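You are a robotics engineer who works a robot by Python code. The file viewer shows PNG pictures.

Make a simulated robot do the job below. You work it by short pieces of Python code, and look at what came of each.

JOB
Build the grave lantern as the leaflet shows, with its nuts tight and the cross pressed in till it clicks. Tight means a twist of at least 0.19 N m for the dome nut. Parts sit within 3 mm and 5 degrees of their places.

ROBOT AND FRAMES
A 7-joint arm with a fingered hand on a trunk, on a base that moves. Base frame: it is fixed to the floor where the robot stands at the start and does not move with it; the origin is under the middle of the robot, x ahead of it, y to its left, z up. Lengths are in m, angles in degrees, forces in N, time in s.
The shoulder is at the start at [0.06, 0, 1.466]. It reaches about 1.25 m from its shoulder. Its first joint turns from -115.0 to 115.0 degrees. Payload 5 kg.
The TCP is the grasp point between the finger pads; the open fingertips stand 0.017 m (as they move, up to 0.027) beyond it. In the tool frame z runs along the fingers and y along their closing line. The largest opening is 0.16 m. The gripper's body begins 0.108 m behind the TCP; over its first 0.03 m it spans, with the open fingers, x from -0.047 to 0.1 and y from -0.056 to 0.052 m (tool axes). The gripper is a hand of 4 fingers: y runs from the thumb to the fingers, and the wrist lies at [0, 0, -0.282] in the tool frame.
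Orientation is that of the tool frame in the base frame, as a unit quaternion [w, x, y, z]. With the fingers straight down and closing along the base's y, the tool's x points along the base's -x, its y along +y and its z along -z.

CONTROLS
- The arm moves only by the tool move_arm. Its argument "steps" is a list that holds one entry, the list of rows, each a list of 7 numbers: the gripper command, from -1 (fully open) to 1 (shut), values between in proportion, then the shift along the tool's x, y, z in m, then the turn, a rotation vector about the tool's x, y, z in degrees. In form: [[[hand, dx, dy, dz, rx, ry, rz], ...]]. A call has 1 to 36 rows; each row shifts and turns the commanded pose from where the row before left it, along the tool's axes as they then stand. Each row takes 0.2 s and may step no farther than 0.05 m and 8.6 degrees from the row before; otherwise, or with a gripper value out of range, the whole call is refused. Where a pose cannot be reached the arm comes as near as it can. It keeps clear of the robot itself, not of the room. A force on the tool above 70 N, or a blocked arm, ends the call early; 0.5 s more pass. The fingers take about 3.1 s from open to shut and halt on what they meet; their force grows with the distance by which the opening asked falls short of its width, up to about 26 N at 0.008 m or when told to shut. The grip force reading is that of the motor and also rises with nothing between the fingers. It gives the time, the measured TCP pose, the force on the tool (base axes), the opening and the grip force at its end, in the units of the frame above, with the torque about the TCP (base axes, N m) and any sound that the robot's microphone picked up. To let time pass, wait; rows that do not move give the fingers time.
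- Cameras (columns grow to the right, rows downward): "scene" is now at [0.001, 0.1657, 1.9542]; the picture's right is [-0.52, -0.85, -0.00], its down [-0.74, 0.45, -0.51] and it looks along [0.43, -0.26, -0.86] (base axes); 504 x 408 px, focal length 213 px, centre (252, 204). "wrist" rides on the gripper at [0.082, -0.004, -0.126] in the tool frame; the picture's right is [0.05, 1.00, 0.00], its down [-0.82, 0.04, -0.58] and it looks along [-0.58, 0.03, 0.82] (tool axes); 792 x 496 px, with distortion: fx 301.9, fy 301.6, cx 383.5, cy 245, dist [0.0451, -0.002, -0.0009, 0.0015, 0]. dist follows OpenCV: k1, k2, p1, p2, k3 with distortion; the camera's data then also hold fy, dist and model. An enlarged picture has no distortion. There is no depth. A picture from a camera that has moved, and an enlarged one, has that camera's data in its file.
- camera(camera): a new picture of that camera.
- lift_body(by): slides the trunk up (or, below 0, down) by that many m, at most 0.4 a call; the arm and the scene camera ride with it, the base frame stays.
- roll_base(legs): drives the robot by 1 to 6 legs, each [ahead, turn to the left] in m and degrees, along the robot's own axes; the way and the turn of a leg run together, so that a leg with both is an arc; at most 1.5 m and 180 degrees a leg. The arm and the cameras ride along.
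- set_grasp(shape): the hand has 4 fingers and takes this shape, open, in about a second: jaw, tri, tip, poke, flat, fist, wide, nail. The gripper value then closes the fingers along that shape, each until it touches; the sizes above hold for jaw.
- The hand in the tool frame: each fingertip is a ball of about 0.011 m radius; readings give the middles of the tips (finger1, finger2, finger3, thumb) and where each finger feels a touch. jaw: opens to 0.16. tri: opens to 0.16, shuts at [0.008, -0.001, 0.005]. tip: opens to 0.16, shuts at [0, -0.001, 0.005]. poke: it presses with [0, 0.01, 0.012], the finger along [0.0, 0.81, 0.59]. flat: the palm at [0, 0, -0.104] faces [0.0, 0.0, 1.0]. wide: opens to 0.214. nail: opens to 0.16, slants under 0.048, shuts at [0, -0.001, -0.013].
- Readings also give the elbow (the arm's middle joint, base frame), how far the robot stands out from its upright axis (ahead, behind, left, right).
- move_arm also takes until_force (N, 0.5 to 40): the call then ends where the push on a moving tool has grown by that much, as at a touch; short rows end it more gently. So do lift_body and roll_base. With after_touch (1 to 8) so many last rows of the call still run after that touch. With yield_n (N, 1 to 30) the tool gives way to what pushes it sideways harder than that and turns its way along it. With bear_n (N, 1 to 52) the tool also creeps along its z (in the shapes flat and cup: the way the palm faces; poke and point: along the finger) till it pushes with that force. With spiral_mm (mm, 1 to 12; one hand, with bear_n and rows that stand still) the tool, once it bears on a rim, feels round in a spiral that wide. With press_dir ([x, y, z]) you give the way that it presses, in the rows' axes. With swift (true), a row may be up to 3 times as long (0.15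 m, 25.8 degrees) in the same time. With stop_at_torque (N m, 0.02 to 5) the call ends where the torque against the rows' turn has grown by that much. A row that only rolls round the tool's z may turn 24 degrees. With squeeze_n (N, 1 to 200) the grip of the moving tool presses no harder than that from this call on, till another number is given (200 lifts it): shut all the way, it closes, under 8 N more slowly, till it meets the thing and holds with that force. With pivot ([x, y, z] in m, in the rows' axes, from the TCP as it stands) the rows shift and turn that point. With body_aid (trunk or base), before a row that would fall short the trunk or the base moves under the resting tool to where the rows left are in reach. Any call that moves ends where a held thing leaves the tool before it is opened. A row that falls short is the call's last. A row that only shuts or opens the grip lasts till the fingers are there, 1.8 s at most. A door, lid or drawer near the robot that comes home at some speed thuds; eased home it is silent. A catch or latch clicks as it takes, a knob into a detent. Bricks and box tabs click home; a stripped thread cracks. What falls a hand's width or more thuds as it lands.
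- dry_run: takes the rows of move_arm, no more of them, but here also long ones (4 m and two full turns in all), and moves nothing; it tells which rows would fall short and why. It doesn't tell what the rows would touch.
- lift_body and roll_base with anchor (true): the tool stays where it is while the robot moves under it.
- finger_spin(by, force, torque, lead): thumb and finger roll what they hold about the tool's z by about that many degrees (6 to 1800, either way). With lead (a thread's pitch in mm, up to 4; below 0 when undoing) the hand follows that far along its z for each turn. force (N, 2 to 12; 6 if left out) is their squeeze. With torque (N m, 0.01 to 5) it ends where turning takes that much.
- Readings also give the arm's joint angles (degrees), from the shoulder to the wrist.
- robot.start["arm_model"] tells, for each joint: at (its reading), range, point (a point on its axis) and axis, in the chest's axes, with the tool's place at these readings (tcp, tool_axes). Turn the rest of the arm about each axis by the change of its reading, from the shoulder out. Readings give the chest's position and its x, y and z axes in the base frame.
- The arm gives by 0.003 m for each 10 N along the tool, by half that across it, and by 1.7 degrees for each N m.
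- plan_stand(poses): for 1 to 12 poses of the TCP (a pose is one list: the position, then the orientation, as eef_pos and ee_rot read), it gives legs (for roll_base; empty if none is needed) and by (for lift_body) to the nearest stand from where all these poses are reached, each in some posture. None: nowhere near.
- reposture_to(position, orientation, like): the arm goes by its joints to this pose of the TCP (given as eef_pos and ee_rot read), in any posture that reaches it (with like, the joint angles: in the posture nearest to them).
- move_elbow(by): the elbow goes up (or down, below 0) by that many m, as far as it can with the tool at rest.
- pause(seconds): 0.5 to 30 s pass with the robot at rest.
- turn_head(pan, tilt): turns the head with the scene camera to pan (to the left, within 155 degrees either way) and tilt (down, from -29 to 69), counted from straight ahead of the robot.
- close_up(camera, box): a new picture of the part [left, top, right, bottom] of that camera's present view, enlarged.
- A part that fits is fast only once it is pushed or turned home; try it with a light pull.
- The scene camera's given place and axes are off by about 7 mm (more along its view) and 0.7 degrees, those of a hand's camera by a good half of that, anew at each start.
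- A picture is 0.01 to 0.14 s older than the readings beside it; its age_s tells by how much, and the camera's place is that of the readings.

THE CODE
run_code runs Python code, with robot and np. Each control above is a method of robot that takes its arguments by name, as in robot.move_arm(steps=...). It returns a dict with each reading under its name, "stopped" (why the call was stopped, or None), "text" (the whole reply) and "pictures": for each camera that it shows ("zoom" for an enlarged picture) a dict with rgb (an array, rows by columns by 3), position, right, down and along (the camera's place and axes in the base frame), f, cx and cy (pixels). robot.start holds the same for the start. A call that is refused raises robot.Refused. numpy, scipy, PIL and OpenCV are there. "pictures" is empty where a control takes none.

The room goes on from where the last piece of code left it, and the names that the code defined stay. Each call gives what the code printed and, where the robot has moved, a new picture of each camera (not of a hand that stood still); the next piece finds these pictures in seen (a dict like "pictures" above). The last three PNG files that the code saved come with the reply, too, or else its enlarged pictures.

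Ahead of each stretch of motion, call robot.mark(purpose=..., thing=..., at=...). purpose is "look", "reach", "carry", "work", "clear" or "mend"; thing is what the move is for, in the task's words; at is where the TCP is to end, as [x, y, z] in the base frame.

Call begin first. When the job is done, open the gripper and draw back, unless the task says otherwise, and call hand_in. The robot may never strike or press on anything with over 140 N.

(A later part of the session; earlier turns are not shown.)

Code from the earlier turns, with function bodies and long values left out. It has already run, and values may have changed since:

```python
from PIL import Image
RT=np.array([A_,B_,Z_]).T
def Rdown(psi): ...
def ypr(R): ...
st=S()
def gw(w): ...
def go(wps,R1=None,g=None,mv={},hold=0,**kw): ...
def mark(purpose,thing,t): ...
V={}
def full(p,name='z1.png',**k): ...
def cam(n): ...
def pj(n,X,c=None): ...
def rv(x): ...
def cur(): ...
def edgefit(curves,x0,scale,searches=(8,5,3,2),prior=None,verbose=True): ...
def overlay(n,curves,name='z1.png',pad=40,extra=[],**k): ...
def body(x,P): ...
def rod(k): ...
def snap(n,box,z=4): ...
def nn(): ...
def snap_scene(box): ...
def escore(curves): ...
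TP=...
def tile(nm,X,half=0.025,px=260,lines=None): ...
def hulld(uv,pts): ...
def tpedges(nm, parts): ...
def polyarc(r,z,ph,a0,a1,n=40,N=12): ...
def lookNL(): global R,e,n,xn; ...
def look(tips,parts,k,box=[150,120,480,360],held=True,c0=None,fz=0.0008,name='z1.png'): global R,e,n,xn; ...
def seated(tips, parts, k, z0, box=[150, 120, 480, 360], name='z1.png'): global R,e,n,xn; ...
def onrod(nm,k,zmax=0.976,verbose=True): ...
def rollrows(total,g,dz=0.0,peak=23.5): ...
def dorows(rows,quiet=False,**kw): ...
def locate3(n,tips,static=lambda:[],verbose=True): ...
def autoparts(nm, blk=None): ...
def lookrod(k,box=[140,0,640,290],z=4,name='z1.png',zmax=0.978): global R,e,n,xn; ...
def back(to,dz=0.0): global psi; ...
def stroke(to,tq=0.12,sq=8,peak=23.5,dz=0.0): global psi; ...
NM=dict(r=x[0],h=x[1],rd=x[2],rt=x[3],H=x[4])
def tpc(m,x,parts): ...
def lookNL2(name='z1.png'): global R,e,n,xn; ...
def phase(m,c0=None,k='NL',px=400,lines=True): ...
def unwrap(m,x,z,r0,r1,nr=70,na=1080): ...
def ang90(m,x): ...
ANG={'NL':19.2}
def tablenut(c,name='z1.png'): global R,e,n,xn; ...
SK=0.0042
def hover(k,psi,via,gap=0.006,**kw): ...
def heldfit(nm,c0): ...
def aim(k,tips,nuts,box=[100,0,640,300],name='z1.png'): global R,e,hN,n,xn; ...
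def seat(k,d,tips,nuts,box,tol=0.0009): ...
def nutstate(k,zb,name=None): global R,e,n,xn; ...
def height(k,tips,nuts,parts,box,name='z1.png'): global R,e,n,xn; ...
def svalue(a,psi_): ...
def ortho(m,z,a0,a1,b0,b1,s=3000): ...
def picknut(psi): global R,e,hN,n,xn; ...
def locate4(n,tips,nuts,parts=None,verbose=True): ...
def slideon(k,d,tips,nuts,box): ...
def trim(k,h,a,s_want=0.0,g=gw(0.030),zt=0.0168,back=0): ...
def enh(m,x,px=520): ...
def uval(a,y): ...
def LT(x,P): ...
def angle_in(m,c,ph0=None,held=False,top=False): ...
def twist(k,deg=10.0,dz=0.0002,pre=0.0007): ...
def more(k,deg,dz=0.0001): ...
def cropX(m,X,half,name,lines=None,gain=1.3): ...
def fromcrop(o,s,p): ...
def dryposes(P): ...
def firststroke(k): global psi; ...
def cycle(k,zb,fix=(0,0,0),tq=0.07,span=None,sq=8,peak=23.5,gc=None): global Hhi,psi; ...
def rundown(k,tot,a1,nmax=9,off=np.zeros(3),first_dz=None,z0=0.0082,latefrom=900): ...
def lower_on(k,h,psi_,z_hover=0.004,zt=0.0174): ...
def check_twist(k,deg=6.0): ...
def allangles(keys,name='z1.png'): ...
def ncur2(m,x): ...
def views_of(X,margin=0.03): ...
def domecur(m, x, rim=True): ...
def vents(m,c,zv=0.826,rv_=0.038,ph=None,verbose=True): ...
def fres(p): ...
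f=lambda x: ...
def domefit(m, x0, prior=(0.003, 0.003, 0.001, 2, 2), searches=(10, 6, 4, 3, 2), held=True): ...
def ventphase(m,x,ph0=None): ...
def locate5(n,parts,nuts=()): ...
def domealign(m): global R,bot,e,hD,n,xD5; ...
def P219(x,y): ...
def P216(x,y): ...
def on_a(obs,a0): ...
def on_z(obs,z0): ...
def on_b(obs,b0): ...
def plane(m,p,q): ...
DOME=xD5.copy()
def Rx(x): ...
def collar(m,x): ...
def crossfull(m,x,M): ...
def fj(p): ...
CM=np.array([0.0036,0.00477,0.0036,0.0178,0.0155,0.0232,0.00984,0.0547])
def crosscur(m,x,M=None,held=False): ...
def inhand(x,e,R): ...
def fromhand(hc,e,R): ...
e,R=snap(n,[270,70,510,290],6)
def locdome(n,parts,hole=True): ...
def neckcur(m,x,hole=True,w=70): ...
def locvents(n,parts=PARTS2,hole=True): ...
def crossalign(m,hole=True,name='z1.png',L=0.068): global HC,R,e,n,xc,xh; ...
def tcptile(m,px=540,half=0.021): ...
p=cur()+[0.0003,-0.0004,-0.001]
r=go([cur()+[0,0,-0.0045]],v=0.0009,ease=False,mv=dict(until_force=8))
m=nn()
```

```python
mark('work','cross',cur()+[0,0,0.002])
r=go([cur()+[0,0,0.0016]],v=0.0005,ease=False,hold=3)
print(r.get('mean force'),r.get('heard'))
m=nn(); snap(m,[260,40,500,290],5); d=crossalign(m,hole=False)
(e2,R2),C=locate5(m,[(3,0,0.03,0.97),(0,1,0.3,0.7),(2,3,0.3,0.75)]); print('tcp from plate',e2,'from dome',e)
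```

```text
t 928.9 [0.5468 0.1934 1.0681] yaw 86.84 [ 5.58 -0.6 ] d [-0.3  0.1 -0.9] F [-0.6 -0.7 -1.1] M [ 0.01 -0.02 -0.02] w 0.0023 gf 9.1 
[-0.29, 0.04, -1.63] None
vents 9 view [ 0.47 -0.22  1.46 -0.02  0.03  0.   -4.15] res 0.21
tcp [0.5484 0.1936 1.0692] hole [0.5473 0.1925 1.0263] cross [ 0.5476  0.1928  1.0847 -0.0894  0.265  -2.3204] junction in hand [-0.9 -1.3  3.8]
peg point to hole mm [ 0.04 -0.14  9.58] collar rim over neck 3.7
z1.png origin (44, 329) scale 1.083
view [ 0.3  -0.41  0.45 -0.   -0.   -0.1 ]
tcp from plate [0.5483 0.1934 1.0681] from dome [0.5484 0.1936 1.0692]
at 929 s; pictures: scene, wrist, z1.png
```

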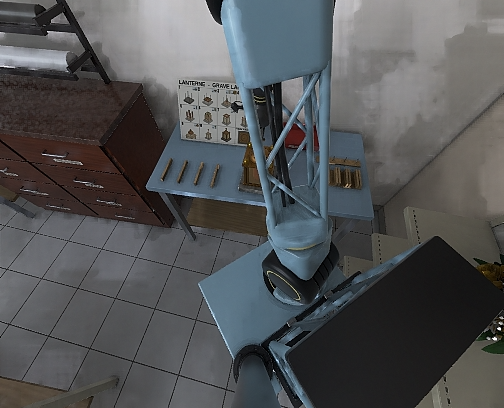

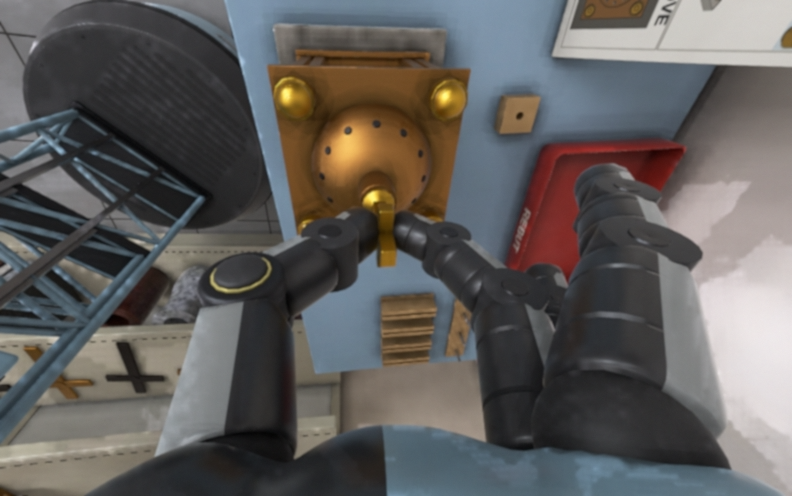

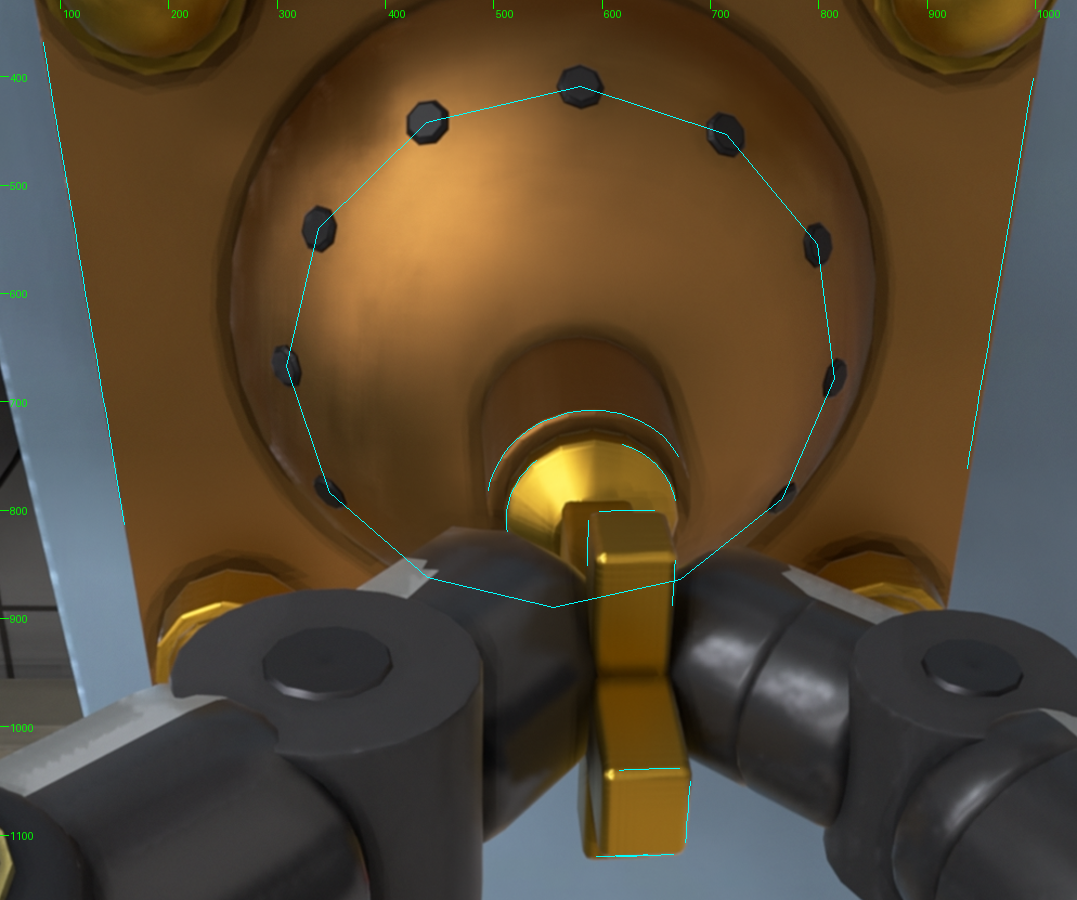

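```python
mark('clear','cross',cur()+[0,0,0.075])
r=dorows([[gw(0.03),0,0,0,0,0,0]])
r=go([cur()+[0,0,0.075]],Rdown(87),gw(0.07),v=0.02,rspan=(0.45,1),gspan=(0.2,1))
print(r.get('heard'))
n=nn(); e,R=snap(n,[280,30,490,260],6); nFin=n
(e,R),C=locate5(n,[(3,0,0.03,0.97),(0,1,0.3,0.7),(2,3,0.3,0.7)])
full(V[n],'z1.png',gain=1.2,lines=[pj(n,P) for _,P in C])
```

```text
t 930.7 [0.5476 0.1932 1.0687] yaw 86.84 [ 5.58 -0.6 ] d [ 0.5 -0.1 -0.3] F [ 0.2 -0.7 -0.6] M [-0.03  0.02  0.02] w 0.0312 gf 0.2 
t 932.4 [0.548  0.1941 1.1427] yaw 87.43 [0. 0.] d [ 0.9  0.8 -1.3] F [0.2 0.4 0.1] M [ 0.03 -0.    0.04] w 0.0669 gf 0.0 
None
view [ 0.35 -0.27  1.05  0.    0.   -0.09]
z1.png origin (0, 0) scale 0.6623
at 932 s; pictures: scene, wrist, z1.png
```

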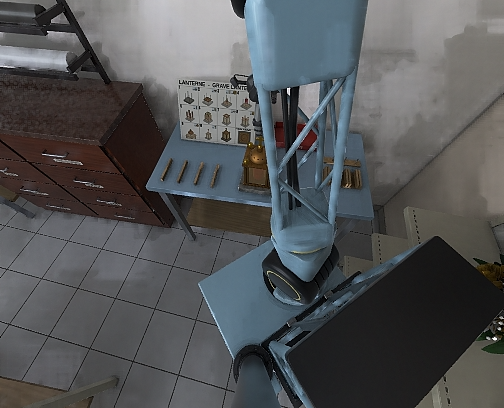

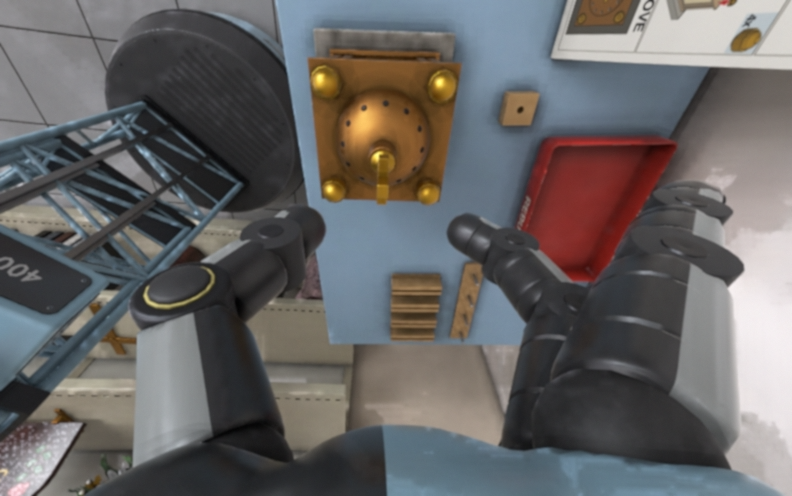

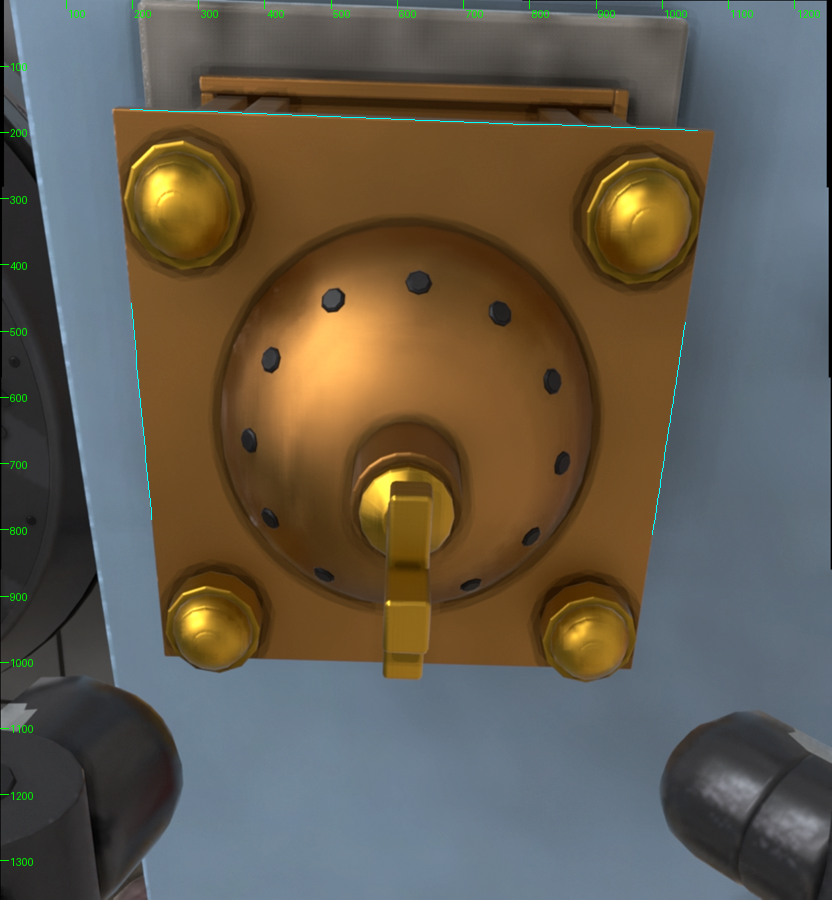

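```python
def nutang(m,k):
    c=np.r_[rod(k)[:2],TP[2]+SK]; M=NM
    def cu(x):
        o,_=cam(m); az=np.degrees(np.arctan2(o[1]-x[1],o[0]-x[0]))
        P=[polyarc(M['r'],0,x[5],az-60,az+60),polyarc(M['r'],M['h'],x[5],az+100,az+260 if k in('NL','FL') else az+135,40),polyarc(M['r'],M['h'],x[5],az-135,az-100),polyarc(M['r'],M['h'],x[5],az-60,az+60)]
        return [(m,body(x,p)) for p in P]
    res=[]
    for ph in range(0,30,4):
        best=max((escore(cu(np.r_[c+[da,db,0],0,0,ph])),da,db) for da in np.arange(-.0015,.00151,.0003) for db in np.arange(-.0015,.00151,.0003))
        y=edgefit(cu,np.r_[c+[best[1],best[2],0],0,0,ph+.01],[.001]*3+[1]*3,searches=(3,2,2),prior=[.002,.002,.0003,.1,.1,10],verbose=False)
        res.append((float(escore(cu(y))),y))
    y=max(res,key=lambda t:t[0])[1]
    print(k,'angle mod 30',round(y[5]%30,1),'left at',round(ANG[k]%30,1),'offset',np.round((y[:3]-c)*1000,1),[(round(s,1),round(v[5]%30,1)) for s,v in res])
    return tile(m,y[:3]+[0,0,0.008],half=0.016,px=450,lines=[pj(m,P) for _,P in cu(y)])
ts=[nutang(nFin,k) for k in ('NL','FL','NR','FR')]
im=Image.new('RGB',(900,900))
for i,t in enumerate(ts): im.paste(t,(450*(i%2),450*(i//2)))
Image.fromarray(np.clip(np.asarray(im)*1.4,0,255).astype(np.uint8)).save('z1.png')
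xf=edgefit(lambda x: crosscur(nFin,x),np.r_[0.5475,0.1927,1.0845,0,0,-2],[.001]*3+[1]*3,searches=(6,4,3,2),prior=[.002,.002,.0005,2,2,3],verbose=False); print('cross',xf)
print('vents',ventphase(nFin,np.r_[DOME[:2],DOME[2]-0.0008,0,0]))
sn=snap_scene([215,115,300,200]); full(V[sn],'z2.png',gain=1.3)
```

```text
NL angle mod 30 22.7 left at 22.1 offset [-0.   0.1  1.1] [(21.1, np.float64(22.8)), (21.1, np.float64(22.7)), (16.0, np.float64(6.3)), (21.1, np.float64(22.7)), (21.1, np.float64(22.7)), (21.1, np.float64(22.7)), (21.1, np.float64(22.8)), (21.1, np.float64(22.8))]
FL angle mod 30 20.9 left at 20.3 offset [-0.3 -0.1  1.6] [(22.6, np.float64(20.9)), (17.2, np.float64(4.4)), (18.3, np.float64(12.8)), (22.6, np.float64(20.7)), (22.6, np.float64(20.8)), (22.6, np.float64(20.8)), (22.6, np.float64(20.9)), (22.6, np.float64(20.9))]
NR angle mod 30 3.0 left at 2.5 offset [-0.2  0.3  1.5] [(23.4, np.float64(3.1)), (23.4, np.float64(3.1)), (23.3, np.float64(3.2)), (21.6, np.float64(12.7)), (21.6, np.float64(13.5)), (19.5, np.float64(20.7)), (23.4, np.float64(3.1)), (23.4, np.float64(3.0))]
FR angle mod 30 0.9 left at 29.3 offset [-0.3  0.   1.1] [(22.9, np.float64(0.9)), (22.9, np.float64(1.2)), (22.9, np.float64(1.2)), (22.9, np.float64(1.2)), (22.9, np.float64(1.5)), (23.0, np.float64(0.9)), (23.0, np.float64(0.9)), (23.0, np.float64(1.0))]
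cross [ 0.5477  0.1929  1.0845 -0.1062  0.448  -2.5313]
vents (np.float64(-4.262909716083783), 12, np.float64(0.5503537502792142))
z2.png origin (0, 0) scale 1.7613
at 932 s; pictures: z1.png, z2.png
```

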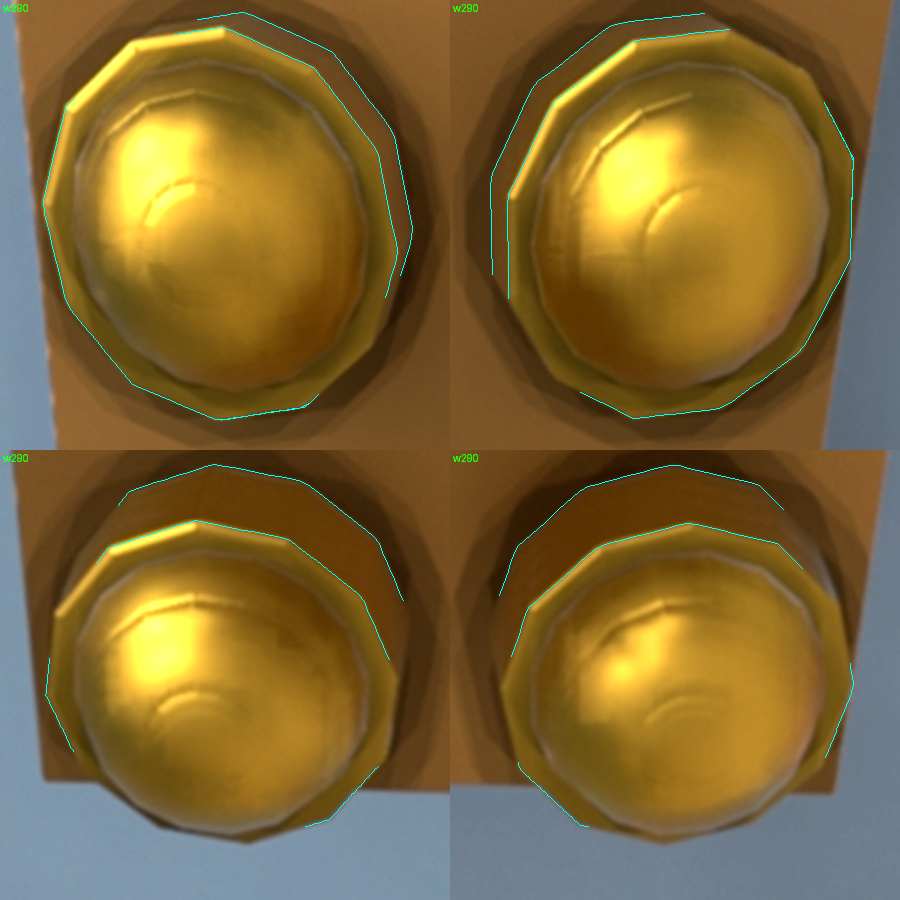

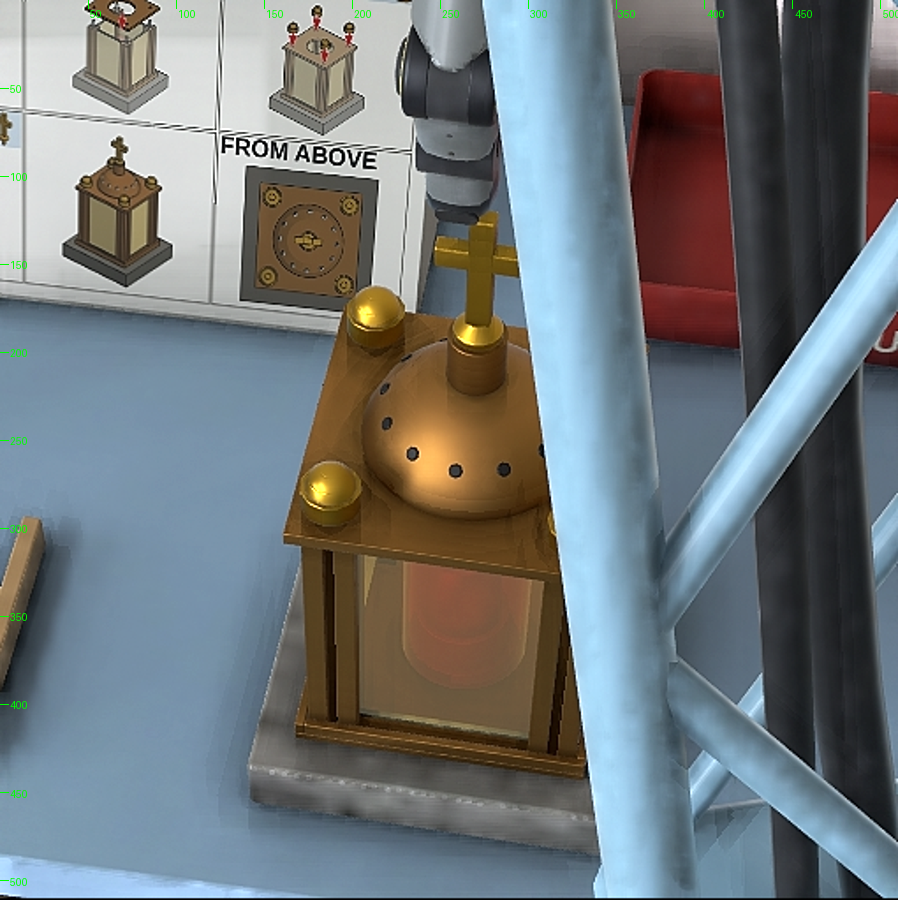

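```python
K='FR'; T=rod(K); psi=-10.4
tgt=np.r_[T[:2],TP[2]+0.0215]
mark('reach','dome nut',tgt)
p0=cur()
r=go([np.r_[T[:2],1.135],np.r_[T[:2],1.085]],Rdown(psi),gw(0.035),blend=[0.02],rspan=(0,0.7),gspan=(0,0.7),v=0.02,w=8.4,turn=-1)
r=go([tgt+[0,0,0.024]],v=0.005,ease=False,mv=dict(until_force=2.5))
a,h=nutstate(K,SK,'z1.png'); print('u',uval(a,ypr(RT@R)[0]),(e[2]-TP[2])*1000, r['joint angles'])
sn=snap_scene([215,105,300,190]); full(V[sn],'z2.png',gain=1.3)
```

```text
t 936.6 [0.5986 0.1417 1.0846] yaw -10.01 [-0.17  0.19] d [ 2.5  0.8 -0.4] F [-0.1 -0.7  0. ] M [ 0.03 -0.   -0.02] w 0.0354 gf 0.0 
t 940.3 [0.5978 0.1417 1.013 ] yaw -10.01 [-0.17  0.19] d [ 1.7  0.8 -0.4] F [-0.3  0.1 -0.5] M [-0.04 -0.02 -0.03] w 0.0354 gf 0.0 
   angle 60.5 (amp 0.071 err 0.1) in hand [-1.9  1.4 40. ] prism over plate 4.1
u 19.5 44.117954470449746 [-14.5, 33.9, -56.4, 116.9, 37.9, 49.7, 76.7]
z2.png origin (0, 0) scale 1.7613
at 940 s; pictures: scene, wrist, z1.png, z2.png
```

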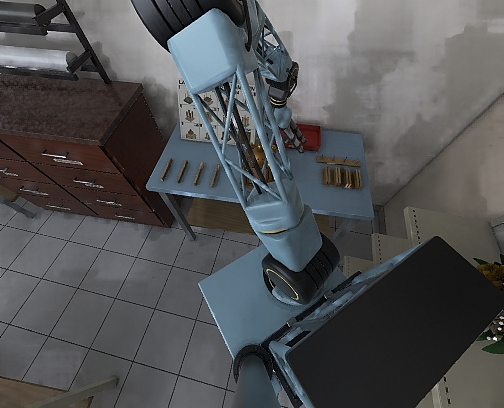

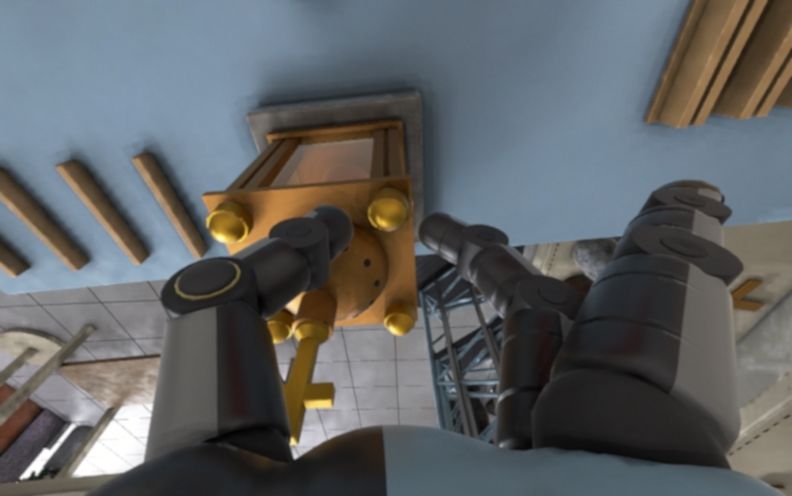

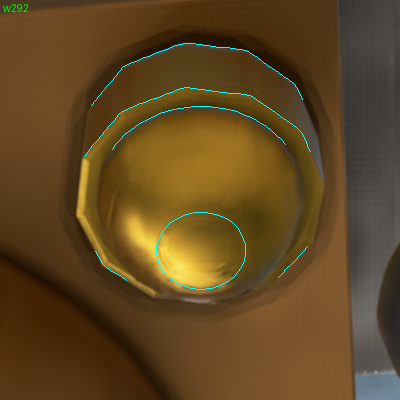

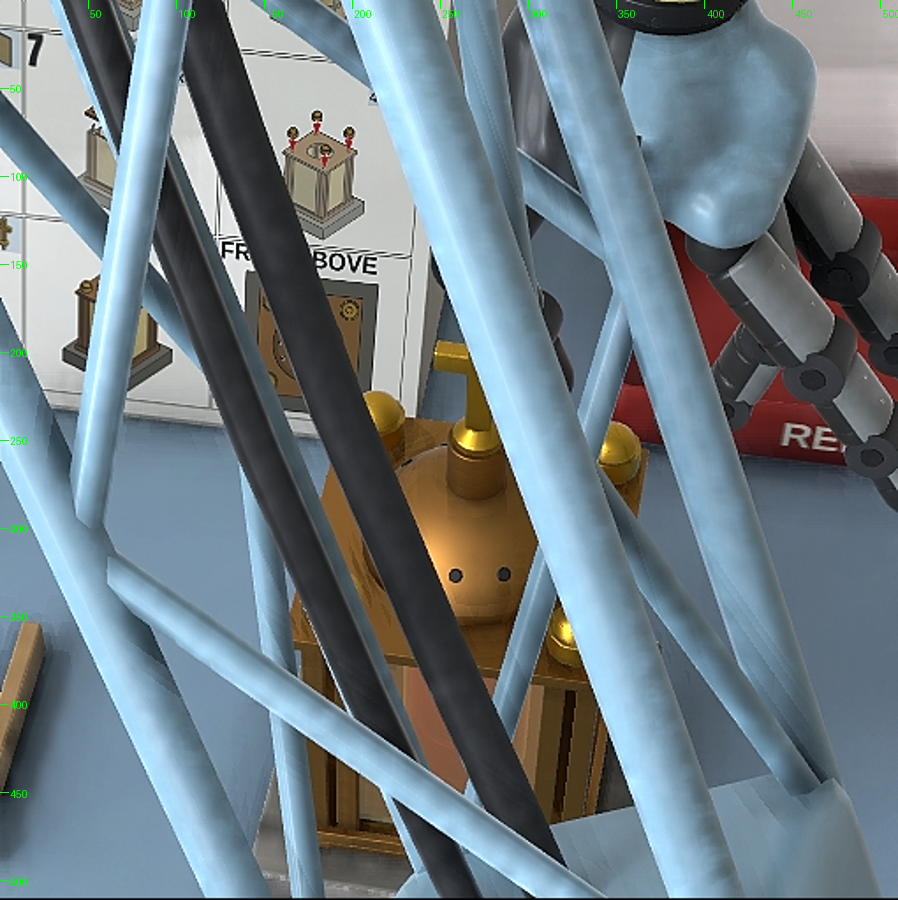

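```python
m=nn(); snap(m,[250,270,382,450],6); full(V[m],'z2.png',gain=1.4); nSide=m
H=np.array([0.0002,-0.0007,0.0177])
d=R@(h-H); p=cur()+d
r=go([p+[0,0,0.010],p+[0,0,0.004]],Rdown(psi),gw(0.031),v=0.005,ease=False,blend=0.003,mv=dict(until_force=2.5))
a,h=nutstate(K,SK,'z1.png')
if not r['stopped']:
    d=R@(h-H); lat=d[:2]*0.7*(np.hypot(*d[:2])>0.0005)
    if d[2]<-0.0006:
        p=cur()+[lat[0],lat[1],d[2]*0.5]
        r=go([p,p+[0,0,d[2]*0.5]],v=0.0012,ease=False,blend=0.0003,mv=dict(until_force=2.5))
        a,h=nutstate(K,SK,'z1.png')
print('u',uval(a,ypr(RT@R)[0]),(e[2]-TP[2])*1000)
```

```text
z2.png origin (0, 0) scale 0.8459
t 941.6 [0.5959 0.1396 0.9936] yaw -10.01 [-0.17  0.19] d [ 2.4  0.2 -1.5] F [-0.   0.5  0.6] M [ 0.02  0.01 -0.02] w 0.0325 gf 0.1 
   angle 60.4 (amp 0.070 err 0.3) in hand [-0.3 -0.9 21.4] prism over plate 4.1
t 942.7 [0.5949 0.1406 0.99  ] yaw -10.01 [-0.17  0.19] d [ 1.7  1.  -1.4] F [ 0.3 -1.1 -0.8] M [ 0.02 -0.02 -0.06] w 0.0325 gf 0.2 
   angle 60.5 (amp 0.071 err 0.3) in hand [ 1.5  0.3 18. ] prism over plate 3.8
u 19.47 21.815216232603408
at 943 s; pictures: scene, wrist, z2.png, z1.png
```

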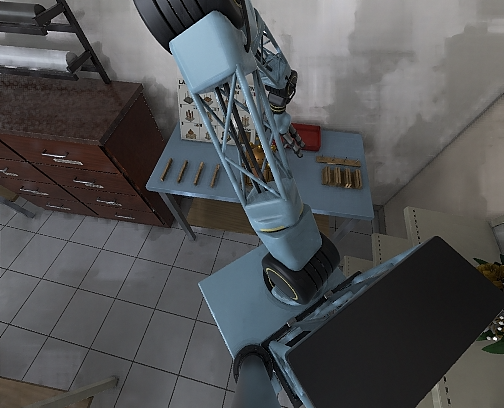

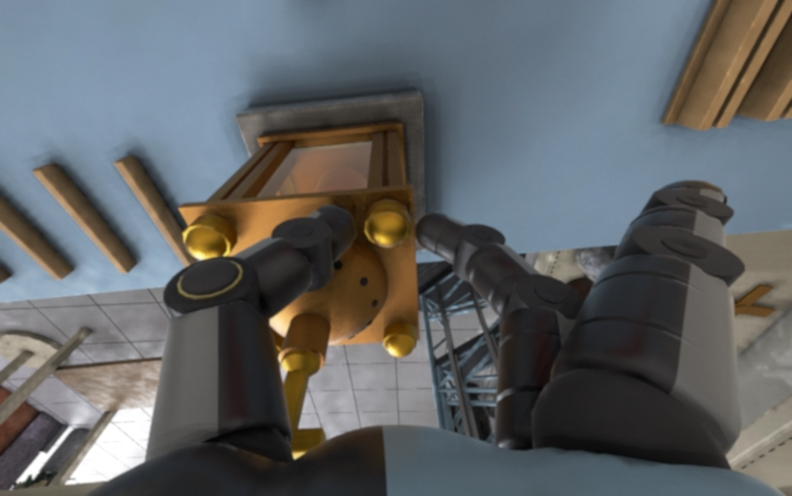

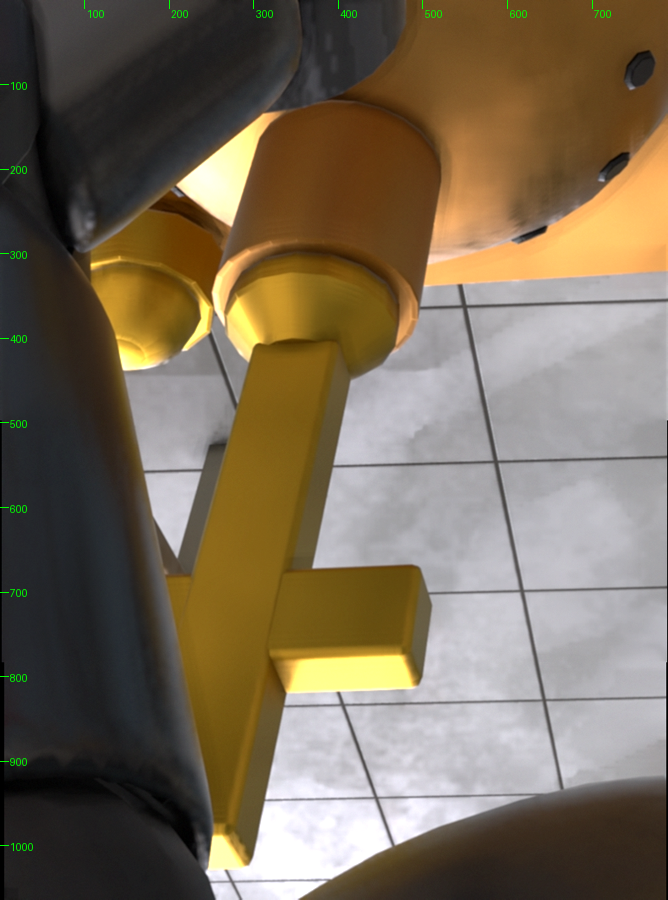

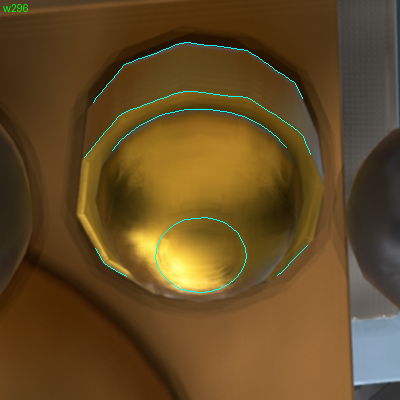

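```python
r=dorows([[gw(0.031),0.0004,0.0003,0,0,0,0]]*2)
a,h=nutstate(K,SK,'z1.png')
if abs(h[0])<0.0013 and abs(h[1]+0.0007)<0.0015:
    res=check_twist(K,7.0)
```

```text
t 943.3 [0.5952 0.14   0.9893] yaw -10.01 [-0.17  0.19] d [ 1.4  1.1 -2.1] F [0.  0.  0.2] M [ 0.01  0.07 -0.01] w 0.0325 gf 0.0 
   angle 60.4 (amp 0.071 err 0.3) in hand [-0.  -0.4 17.7] prism over plate 4.0
t 944.8 [0.595  0.1395 0.9892] yaw -10.01 [-0.17  0.19] d [ 1.1  0.6 -2.2] F [-0.4 -1.1  0. ] M [ 0.   -0.04  0.01] w 0.0192 gf 11.8 
   angle 60.5 (amp 0.071 err 0.3) in hand [ 0.1 -0.8 17.9] prism over plate 3.6
psi -10.06 u 19.439999999999998 21.458097962275602 [[0.0299, 0.1124, -0.0039], [0.0005, 0.0193, 0.0055], [-0.0294, 0.1134, -0.0048], [0.0002, -0.0224, 0.0044]]
t 945.7 [0.595  0.1395 0.9891] yaw -10.01 [-0.17  0.19] d [ 1.1  0.6 -1.1] F [-0.5 -1.2  0.5] M [-0.02 -0.03  0.  ] w 0.0192 gf 11.8 
t 946.4 [0.595  0.1395 0.9893] yaw -10.01 [-0.09  0.33] d [ 1.1  0.6 -0.9] F [ 0.2 -0.9  0.2] M [ 0.05 -0.01  0.03] w 0.0187 gf 26.3 
t 947.2 [0.595  0.1396 0.9889] yaw -16.73 [0.11 0.02] d [ 1.1  0.8 -1.1] F [-0.9 -0.8  3. ] M [ 0.07 -0.03  0.21] w 0.0187 gf 26.4 
[0.03, -0.07, 0.21] [-0.0006, 0.0192, 0.0061] [-0.0002, -0.0209, 0.0033]
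steady [0.05, -0.04, 0.23] [-0.8662  0.4315  3.4   ] 26.6
   angle 57.0 (amp 0.072 err 0.5) in hand [ 0.  -0.8 17.6] prism over plate 3.7
   u 16.1
at 948 s; pictures: scene, wrist, z1.png
```

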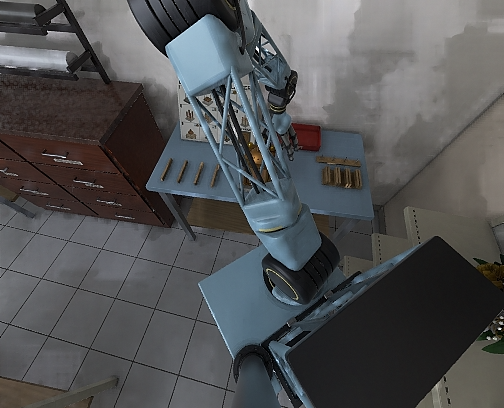

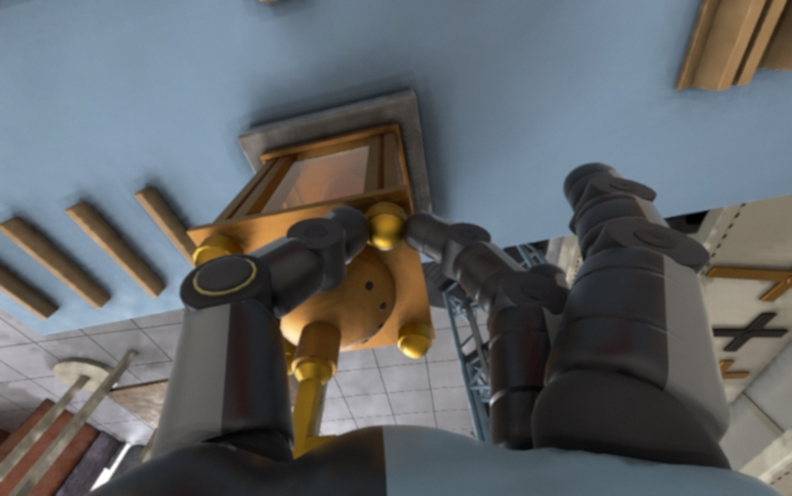

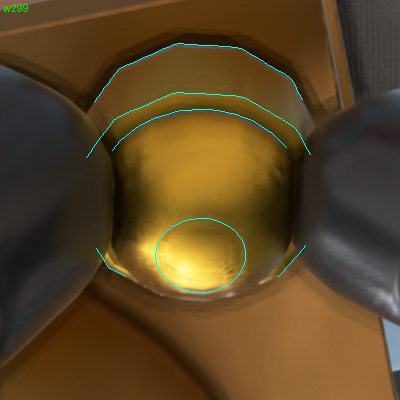

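```python
r2,a,h=more(K,6.0,dz=0.0); print(r2.get('heard'))
```

```text
t 948.3 [0.595  0.1395 0.9891] yaw -22.53 [0.19 0.26] d [ 1.1  0.6 -0.9] F [-1.3 -0.7  1.9] M [ 0.05 -0.03  0.27] w 0.0187 gf 25.7 
steady [0.04, -0.02, 0.23] [-1.4009  0.134   3.13  ] 25.7
   angle 52.7 (amp 0.072 err 0.3) in hand [-0.3 -0.7 18.3] prism over plate 3.8
   u 14.8 [-0.0003, 0.0188, 0.0055] [-0.0002, -0.0209, 0.0033]
None
at 949 s; pictures: scene, wrist, z1.png
```

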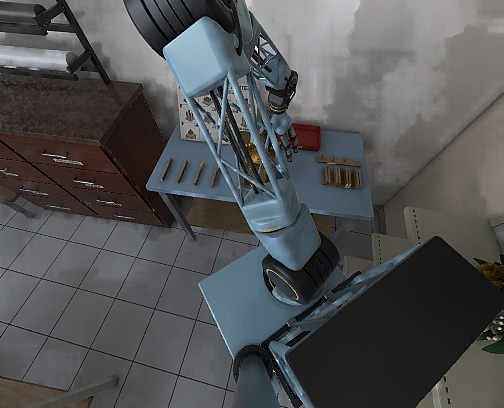

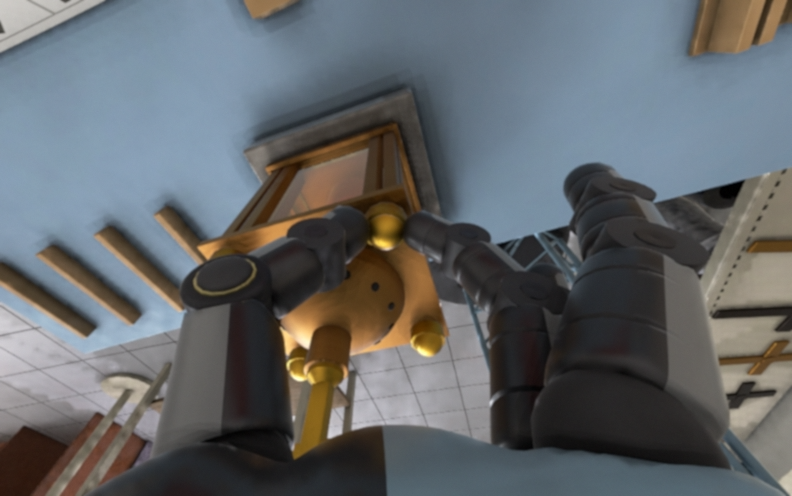

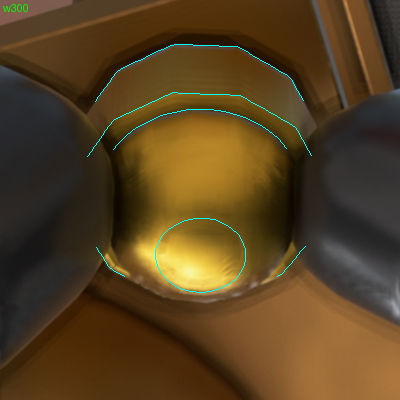

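```python
r2,a,h=more(K,5.0,dz=0.0001); print(r2.get('heard'))
```

```text
t 949.4 [0.5952 0.1394 0.9894] yaw -27.58 [0.42 0.39] d [ 1.3  0.5 -0.5] F [-0.6 -0.5  4.2] M [ 0.07 -0.02  0.26] w 0.0187 gf 26.5 
steady [0.02, -0.07, 0.25] [-0.4372 -0.3195  3.97  ] 25.9
   angle 49.1 (amp 0.069 err 0.3) in hand [-0.3 -0.6 18.1] prism over plate 3.4
   u 13.3 [-0.0003, 0.0188, 0.0055] [-0.0002, -0.0209, 0.0033]
None
at 950 s; pictures: scene, wrist, z1.png
```

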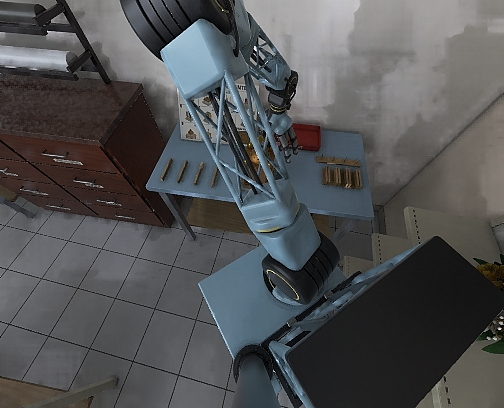

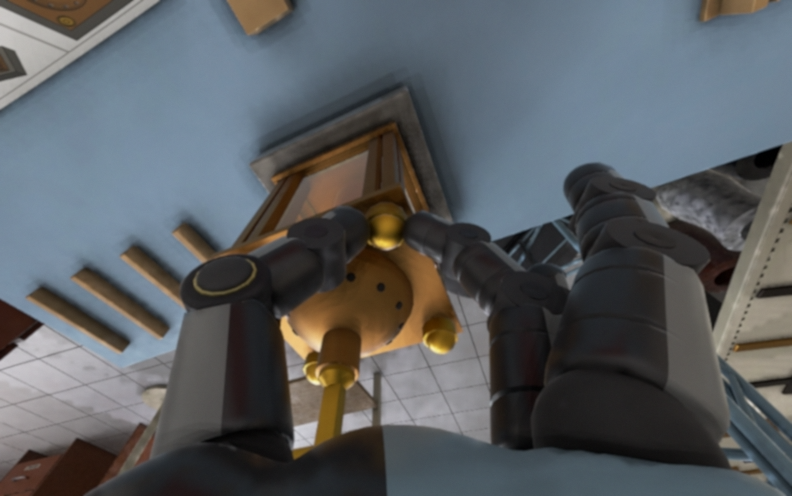

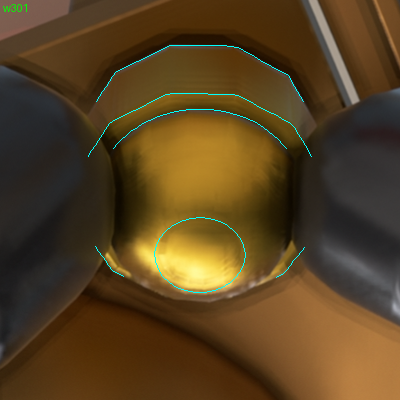

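```python
r2,a,h=more(K,3.5,dz=0.0); print(r2.get('heard'))
```

```text
t 950.5 [0.5951 0.1393 0.9896] yaw -30.89 [0.11 0.01] d [ 1.2  0.5 -0.3] F [-0.1  0.6  3.8] M [ 0.08 -0.06  0.25] w 0.0186 gf 26.0 
steady [0.03, -0.12, 0.28] [-0.6308  0.448   3.41  ] 25.9
   angle 46.5 (amp 0.068 err 0.3) in hand [-0.3 -0.7 18.3] prism over plate 3.6
   u 12.6 [-0.0003, 0.0188, 0.0055] [-0.0002, -0.0209, 0.0033]
None
at 951 s; pictures: scene, wrist, z1.png
```

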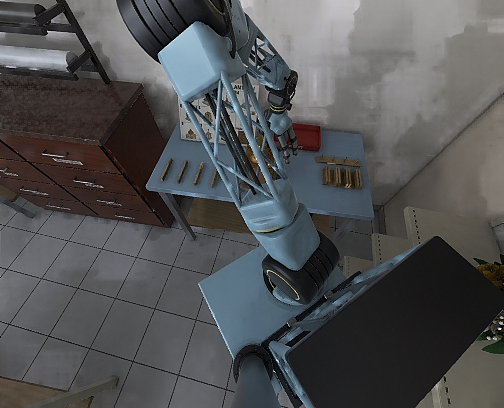

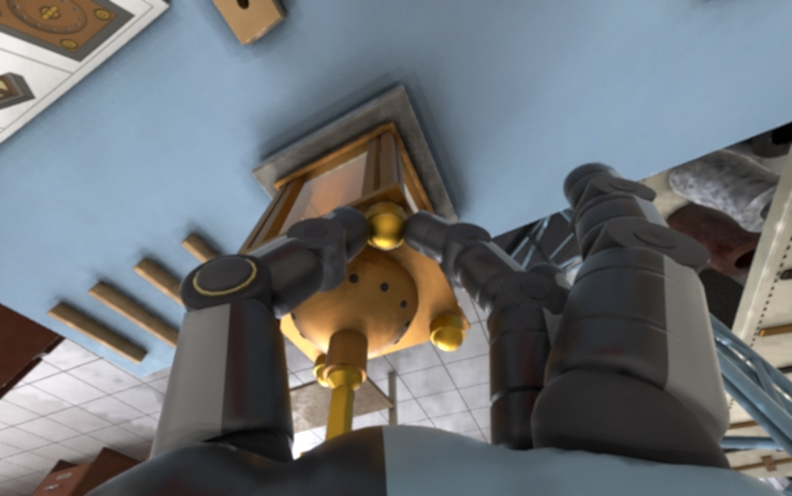

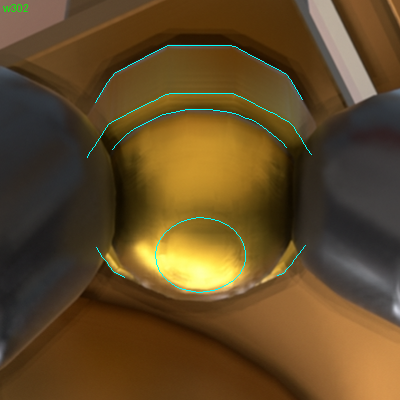

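```python
mark('clear','dome nut',cur()+[0,0,0.185])
r=dorows([[gw(0.036),0,0,0,0,0,0]])
a,h=nutstate('FR',SK); ANG['FR']=a
r=go([cur()+[0,0,0.185]],g=-1.0,v=0.02,gspan=(0.3,1)); print(r.get('heard'))
n=nn(); e,R=snap(n,[250,110,480,310],6); nFin2=n
full(V[n],'z2.png',gain=1.2)
(e,R),C=locate5(n,[(3,0,0.2,0.8),(0,1,0.2,0.8),(1,2,0.2,0.8)])
ts=[nutang(nFin2,k) for k in ('NL','FL','NR','FR')]
im=Image.new('RGB',(900,900))
for i,t in enumerate(ts): im.paste(t,(450*(i%2),450*(i//2)))
Image.fromarray(np.clip(np.asarray(im)*1.4,0,255).astype(np.uint8)).save('z1.png')
```

```text
t 952.7 [0.5961 0.1397 0.9887] yaw -31.46 [ 0.01 -0.11] d [ 2.2  0.9 -1.2] F [-0.2 -0.1 -0.1] M [-0.01  0.02 -0.02] w 0.0373 gf 0.0 
   angle 47.1 (amp 0.070 err 0.4) in hand [-0.4 -0.8 16.8] prism over plate 4.3
t 955.7 [0.5952 0.1381 1.1731] yaw -31.46 [ 0.01 -0.11] d [ 1.4 -0.7 -1.8] F [0.4 0.2 0. ] M [0.02 0.03 0.  ] w 0.0877 gf 0.0 
None
z2.png origin (0, 0) scale 0.7538
view [-0.7   2.25 -0.25 -0.   -0.    0.06]
NL angle mod 30 21.9 left at 22.1 offset [-2.5  1.3 -2.9] [(13.3, np.float64(0.6)), (13.2, np.float64(2.2)), (12.7, np.float64(11.1)), (13.3, np.float64(19.6)), (13.3, np.float64(19.7)), (13.3, np.float64(19.7)), (13.6, np.float64(21.3)), (13.7, np.float64(21.9))]
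FL angle mod 30 20.8 left at 20.3 offset [-1.4  0.7 -1.6] [(26.7, np.float64(20.8)), (26.7, np.float64(20.8)), (26.7, np.float64(20.7)), (26.7, np.float64(20.7)), (26.7, np.float64(20.7)), (26.7, np.float64(20.7)), (26.7, np.float64(20.8)), (26.7, np.float64(20.8))]
NR angle mod 30 3.7 left at 2.5 offset [-0.8  0.1  0.1] [(26.1, np.float64(3.5)), (26.2, np.float64(3.7)), (26.1, np.float64(3.7)), (26.1, np.float64(3.6)), (26.1, np.float64(3.7)), (26.1, np.float64(3.5)), (26.1, np.float64(3.4)), (26.1, np.float64(3.4))]
FR angle mod 30 17.4 left at 17.1 offset [-1.1  0.2  0. ] [(23.2, np.float64(17.4)), (23.2, np.float64(17.4)), (23.2, np.float64(17.4)), (23.2, np.float64(17.4)), (23.2, np.float64(17.4)), (23.2, np.float64(17.5)), (23.2, np.float64(17.5)), (23.2, np.float64(17.5))]
at 957 s; pictures: scene, wrist, z2.png, z1.png
```

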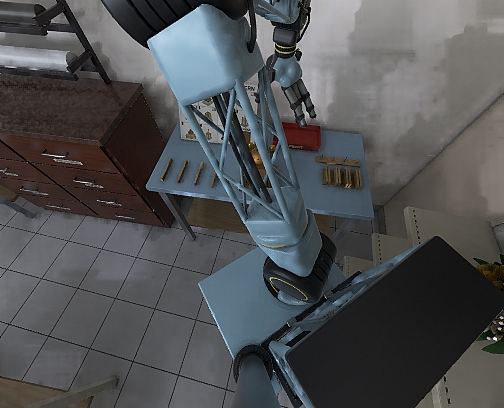

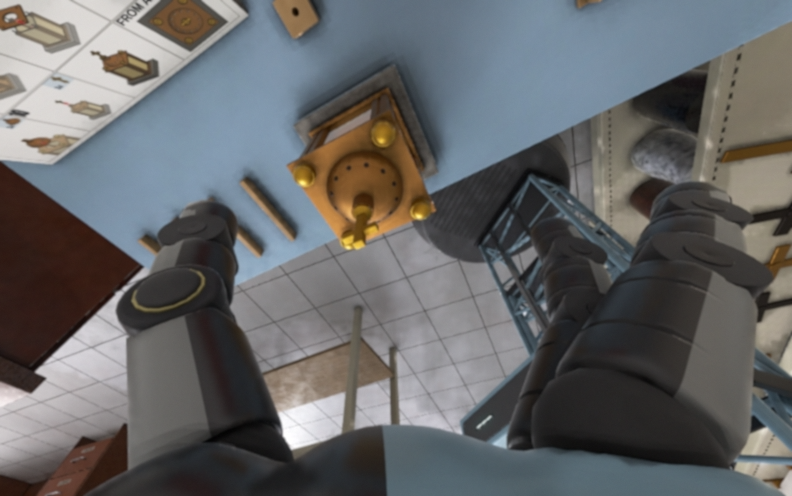

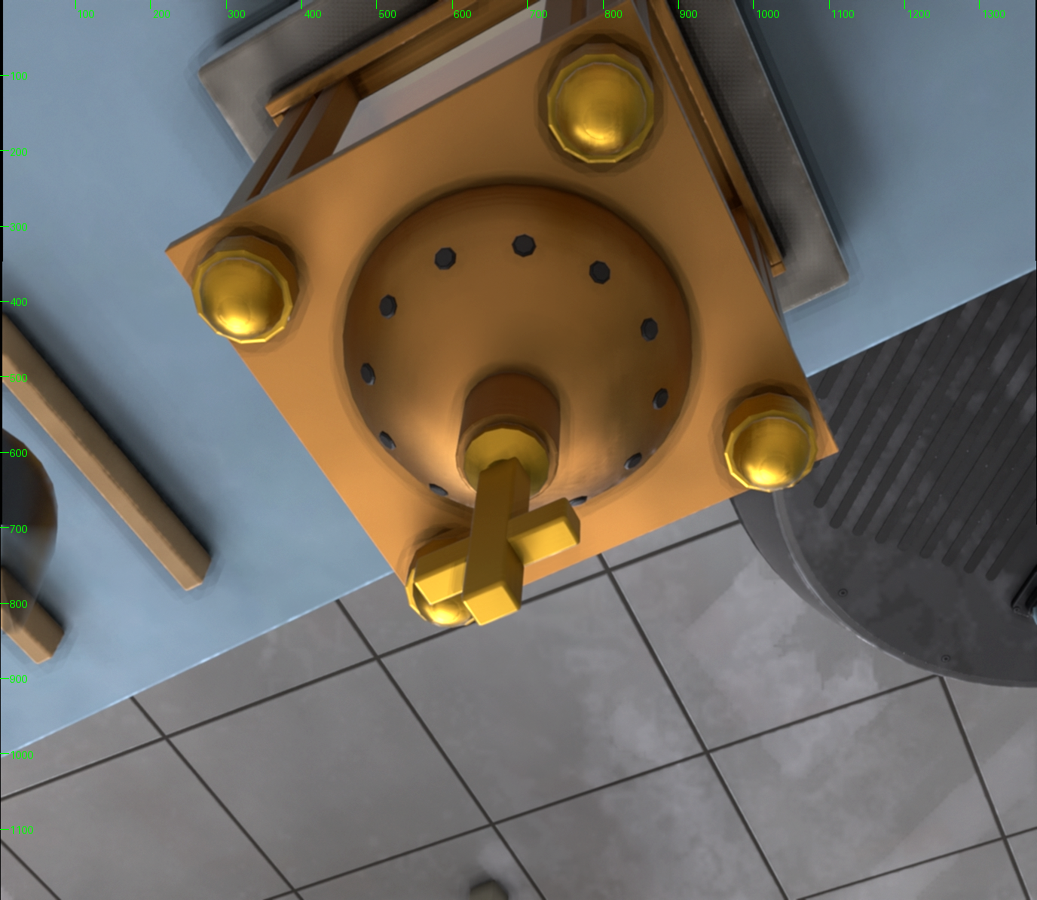

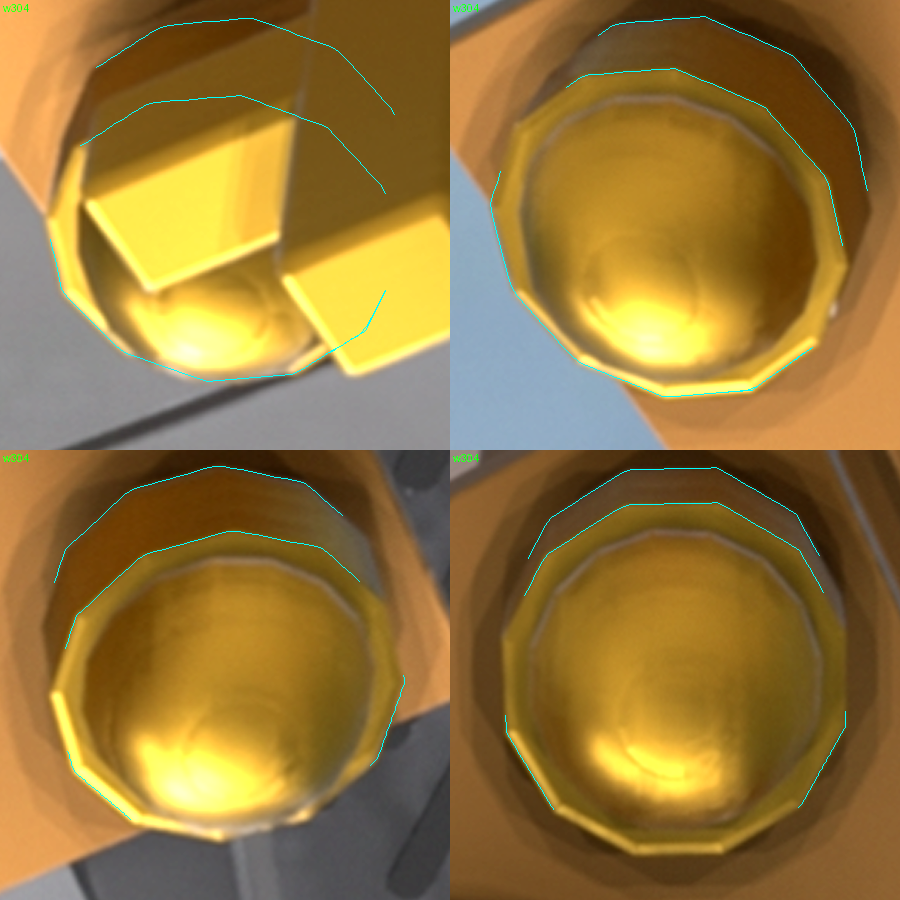

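```python
(e,R),C=locvents(nFin2)
xf=edgefit(lambda x: crossfull(nFin2,x,CM),np.r_[0.5475,0.1927,1.0847,0,0,-2],[.001]*3+[1]*3,searches=(6,4,3,2),prior=[.002,.002,.0005,2,2,4],verbose=False); print('cross',xf)
S=tpedges(nFin2,[(3,0,0.25,0.8),(0,1,0.2,0.8),(1,2,0.2,0.8),(2,3,0.25,0.45)]); loc=[(P-np.r_[TP[:2],0])@rv([0,0,TP[3]]) for _,P in S]
pl=lambda x:[(nFin2,P@rv([0,0,x[2]]).T+[x[0],x[1],0]) for P in loc]
xp=edgefit(pl,[TP[0],TP[1],TP[3]],[.001,.001,1],searches=(8,5,3,2),verbose=False); print('plate',xp,'dome',DOME[:2])
overlay(nFin2,pl(xp)+crossfull(nFin2,xf,CM)+C[-1:],'z1.png')
print([ (L['time_s'],L['heard']) for L in st.log if L.get('heard')])
print(max(np.linalg.norm(L['contact_force']) for L in st.log))
```

```text
vents 9 view [ 0.44  1.62  1.79  0.04  0.01 -0.01 -4.21] res 0.09
cross [ 0.5476  0.1923  1.0846  0.0348 -0.05   -3.2581]
plate [ 0.5467  0.1927 -2.1526] dome [0.5474 0.1925]
z1.png origin (263, 31) scale 1.0753
[(925.6, 'snap')]
14.805404418657398
at 957 s; pictures: z1.png
```

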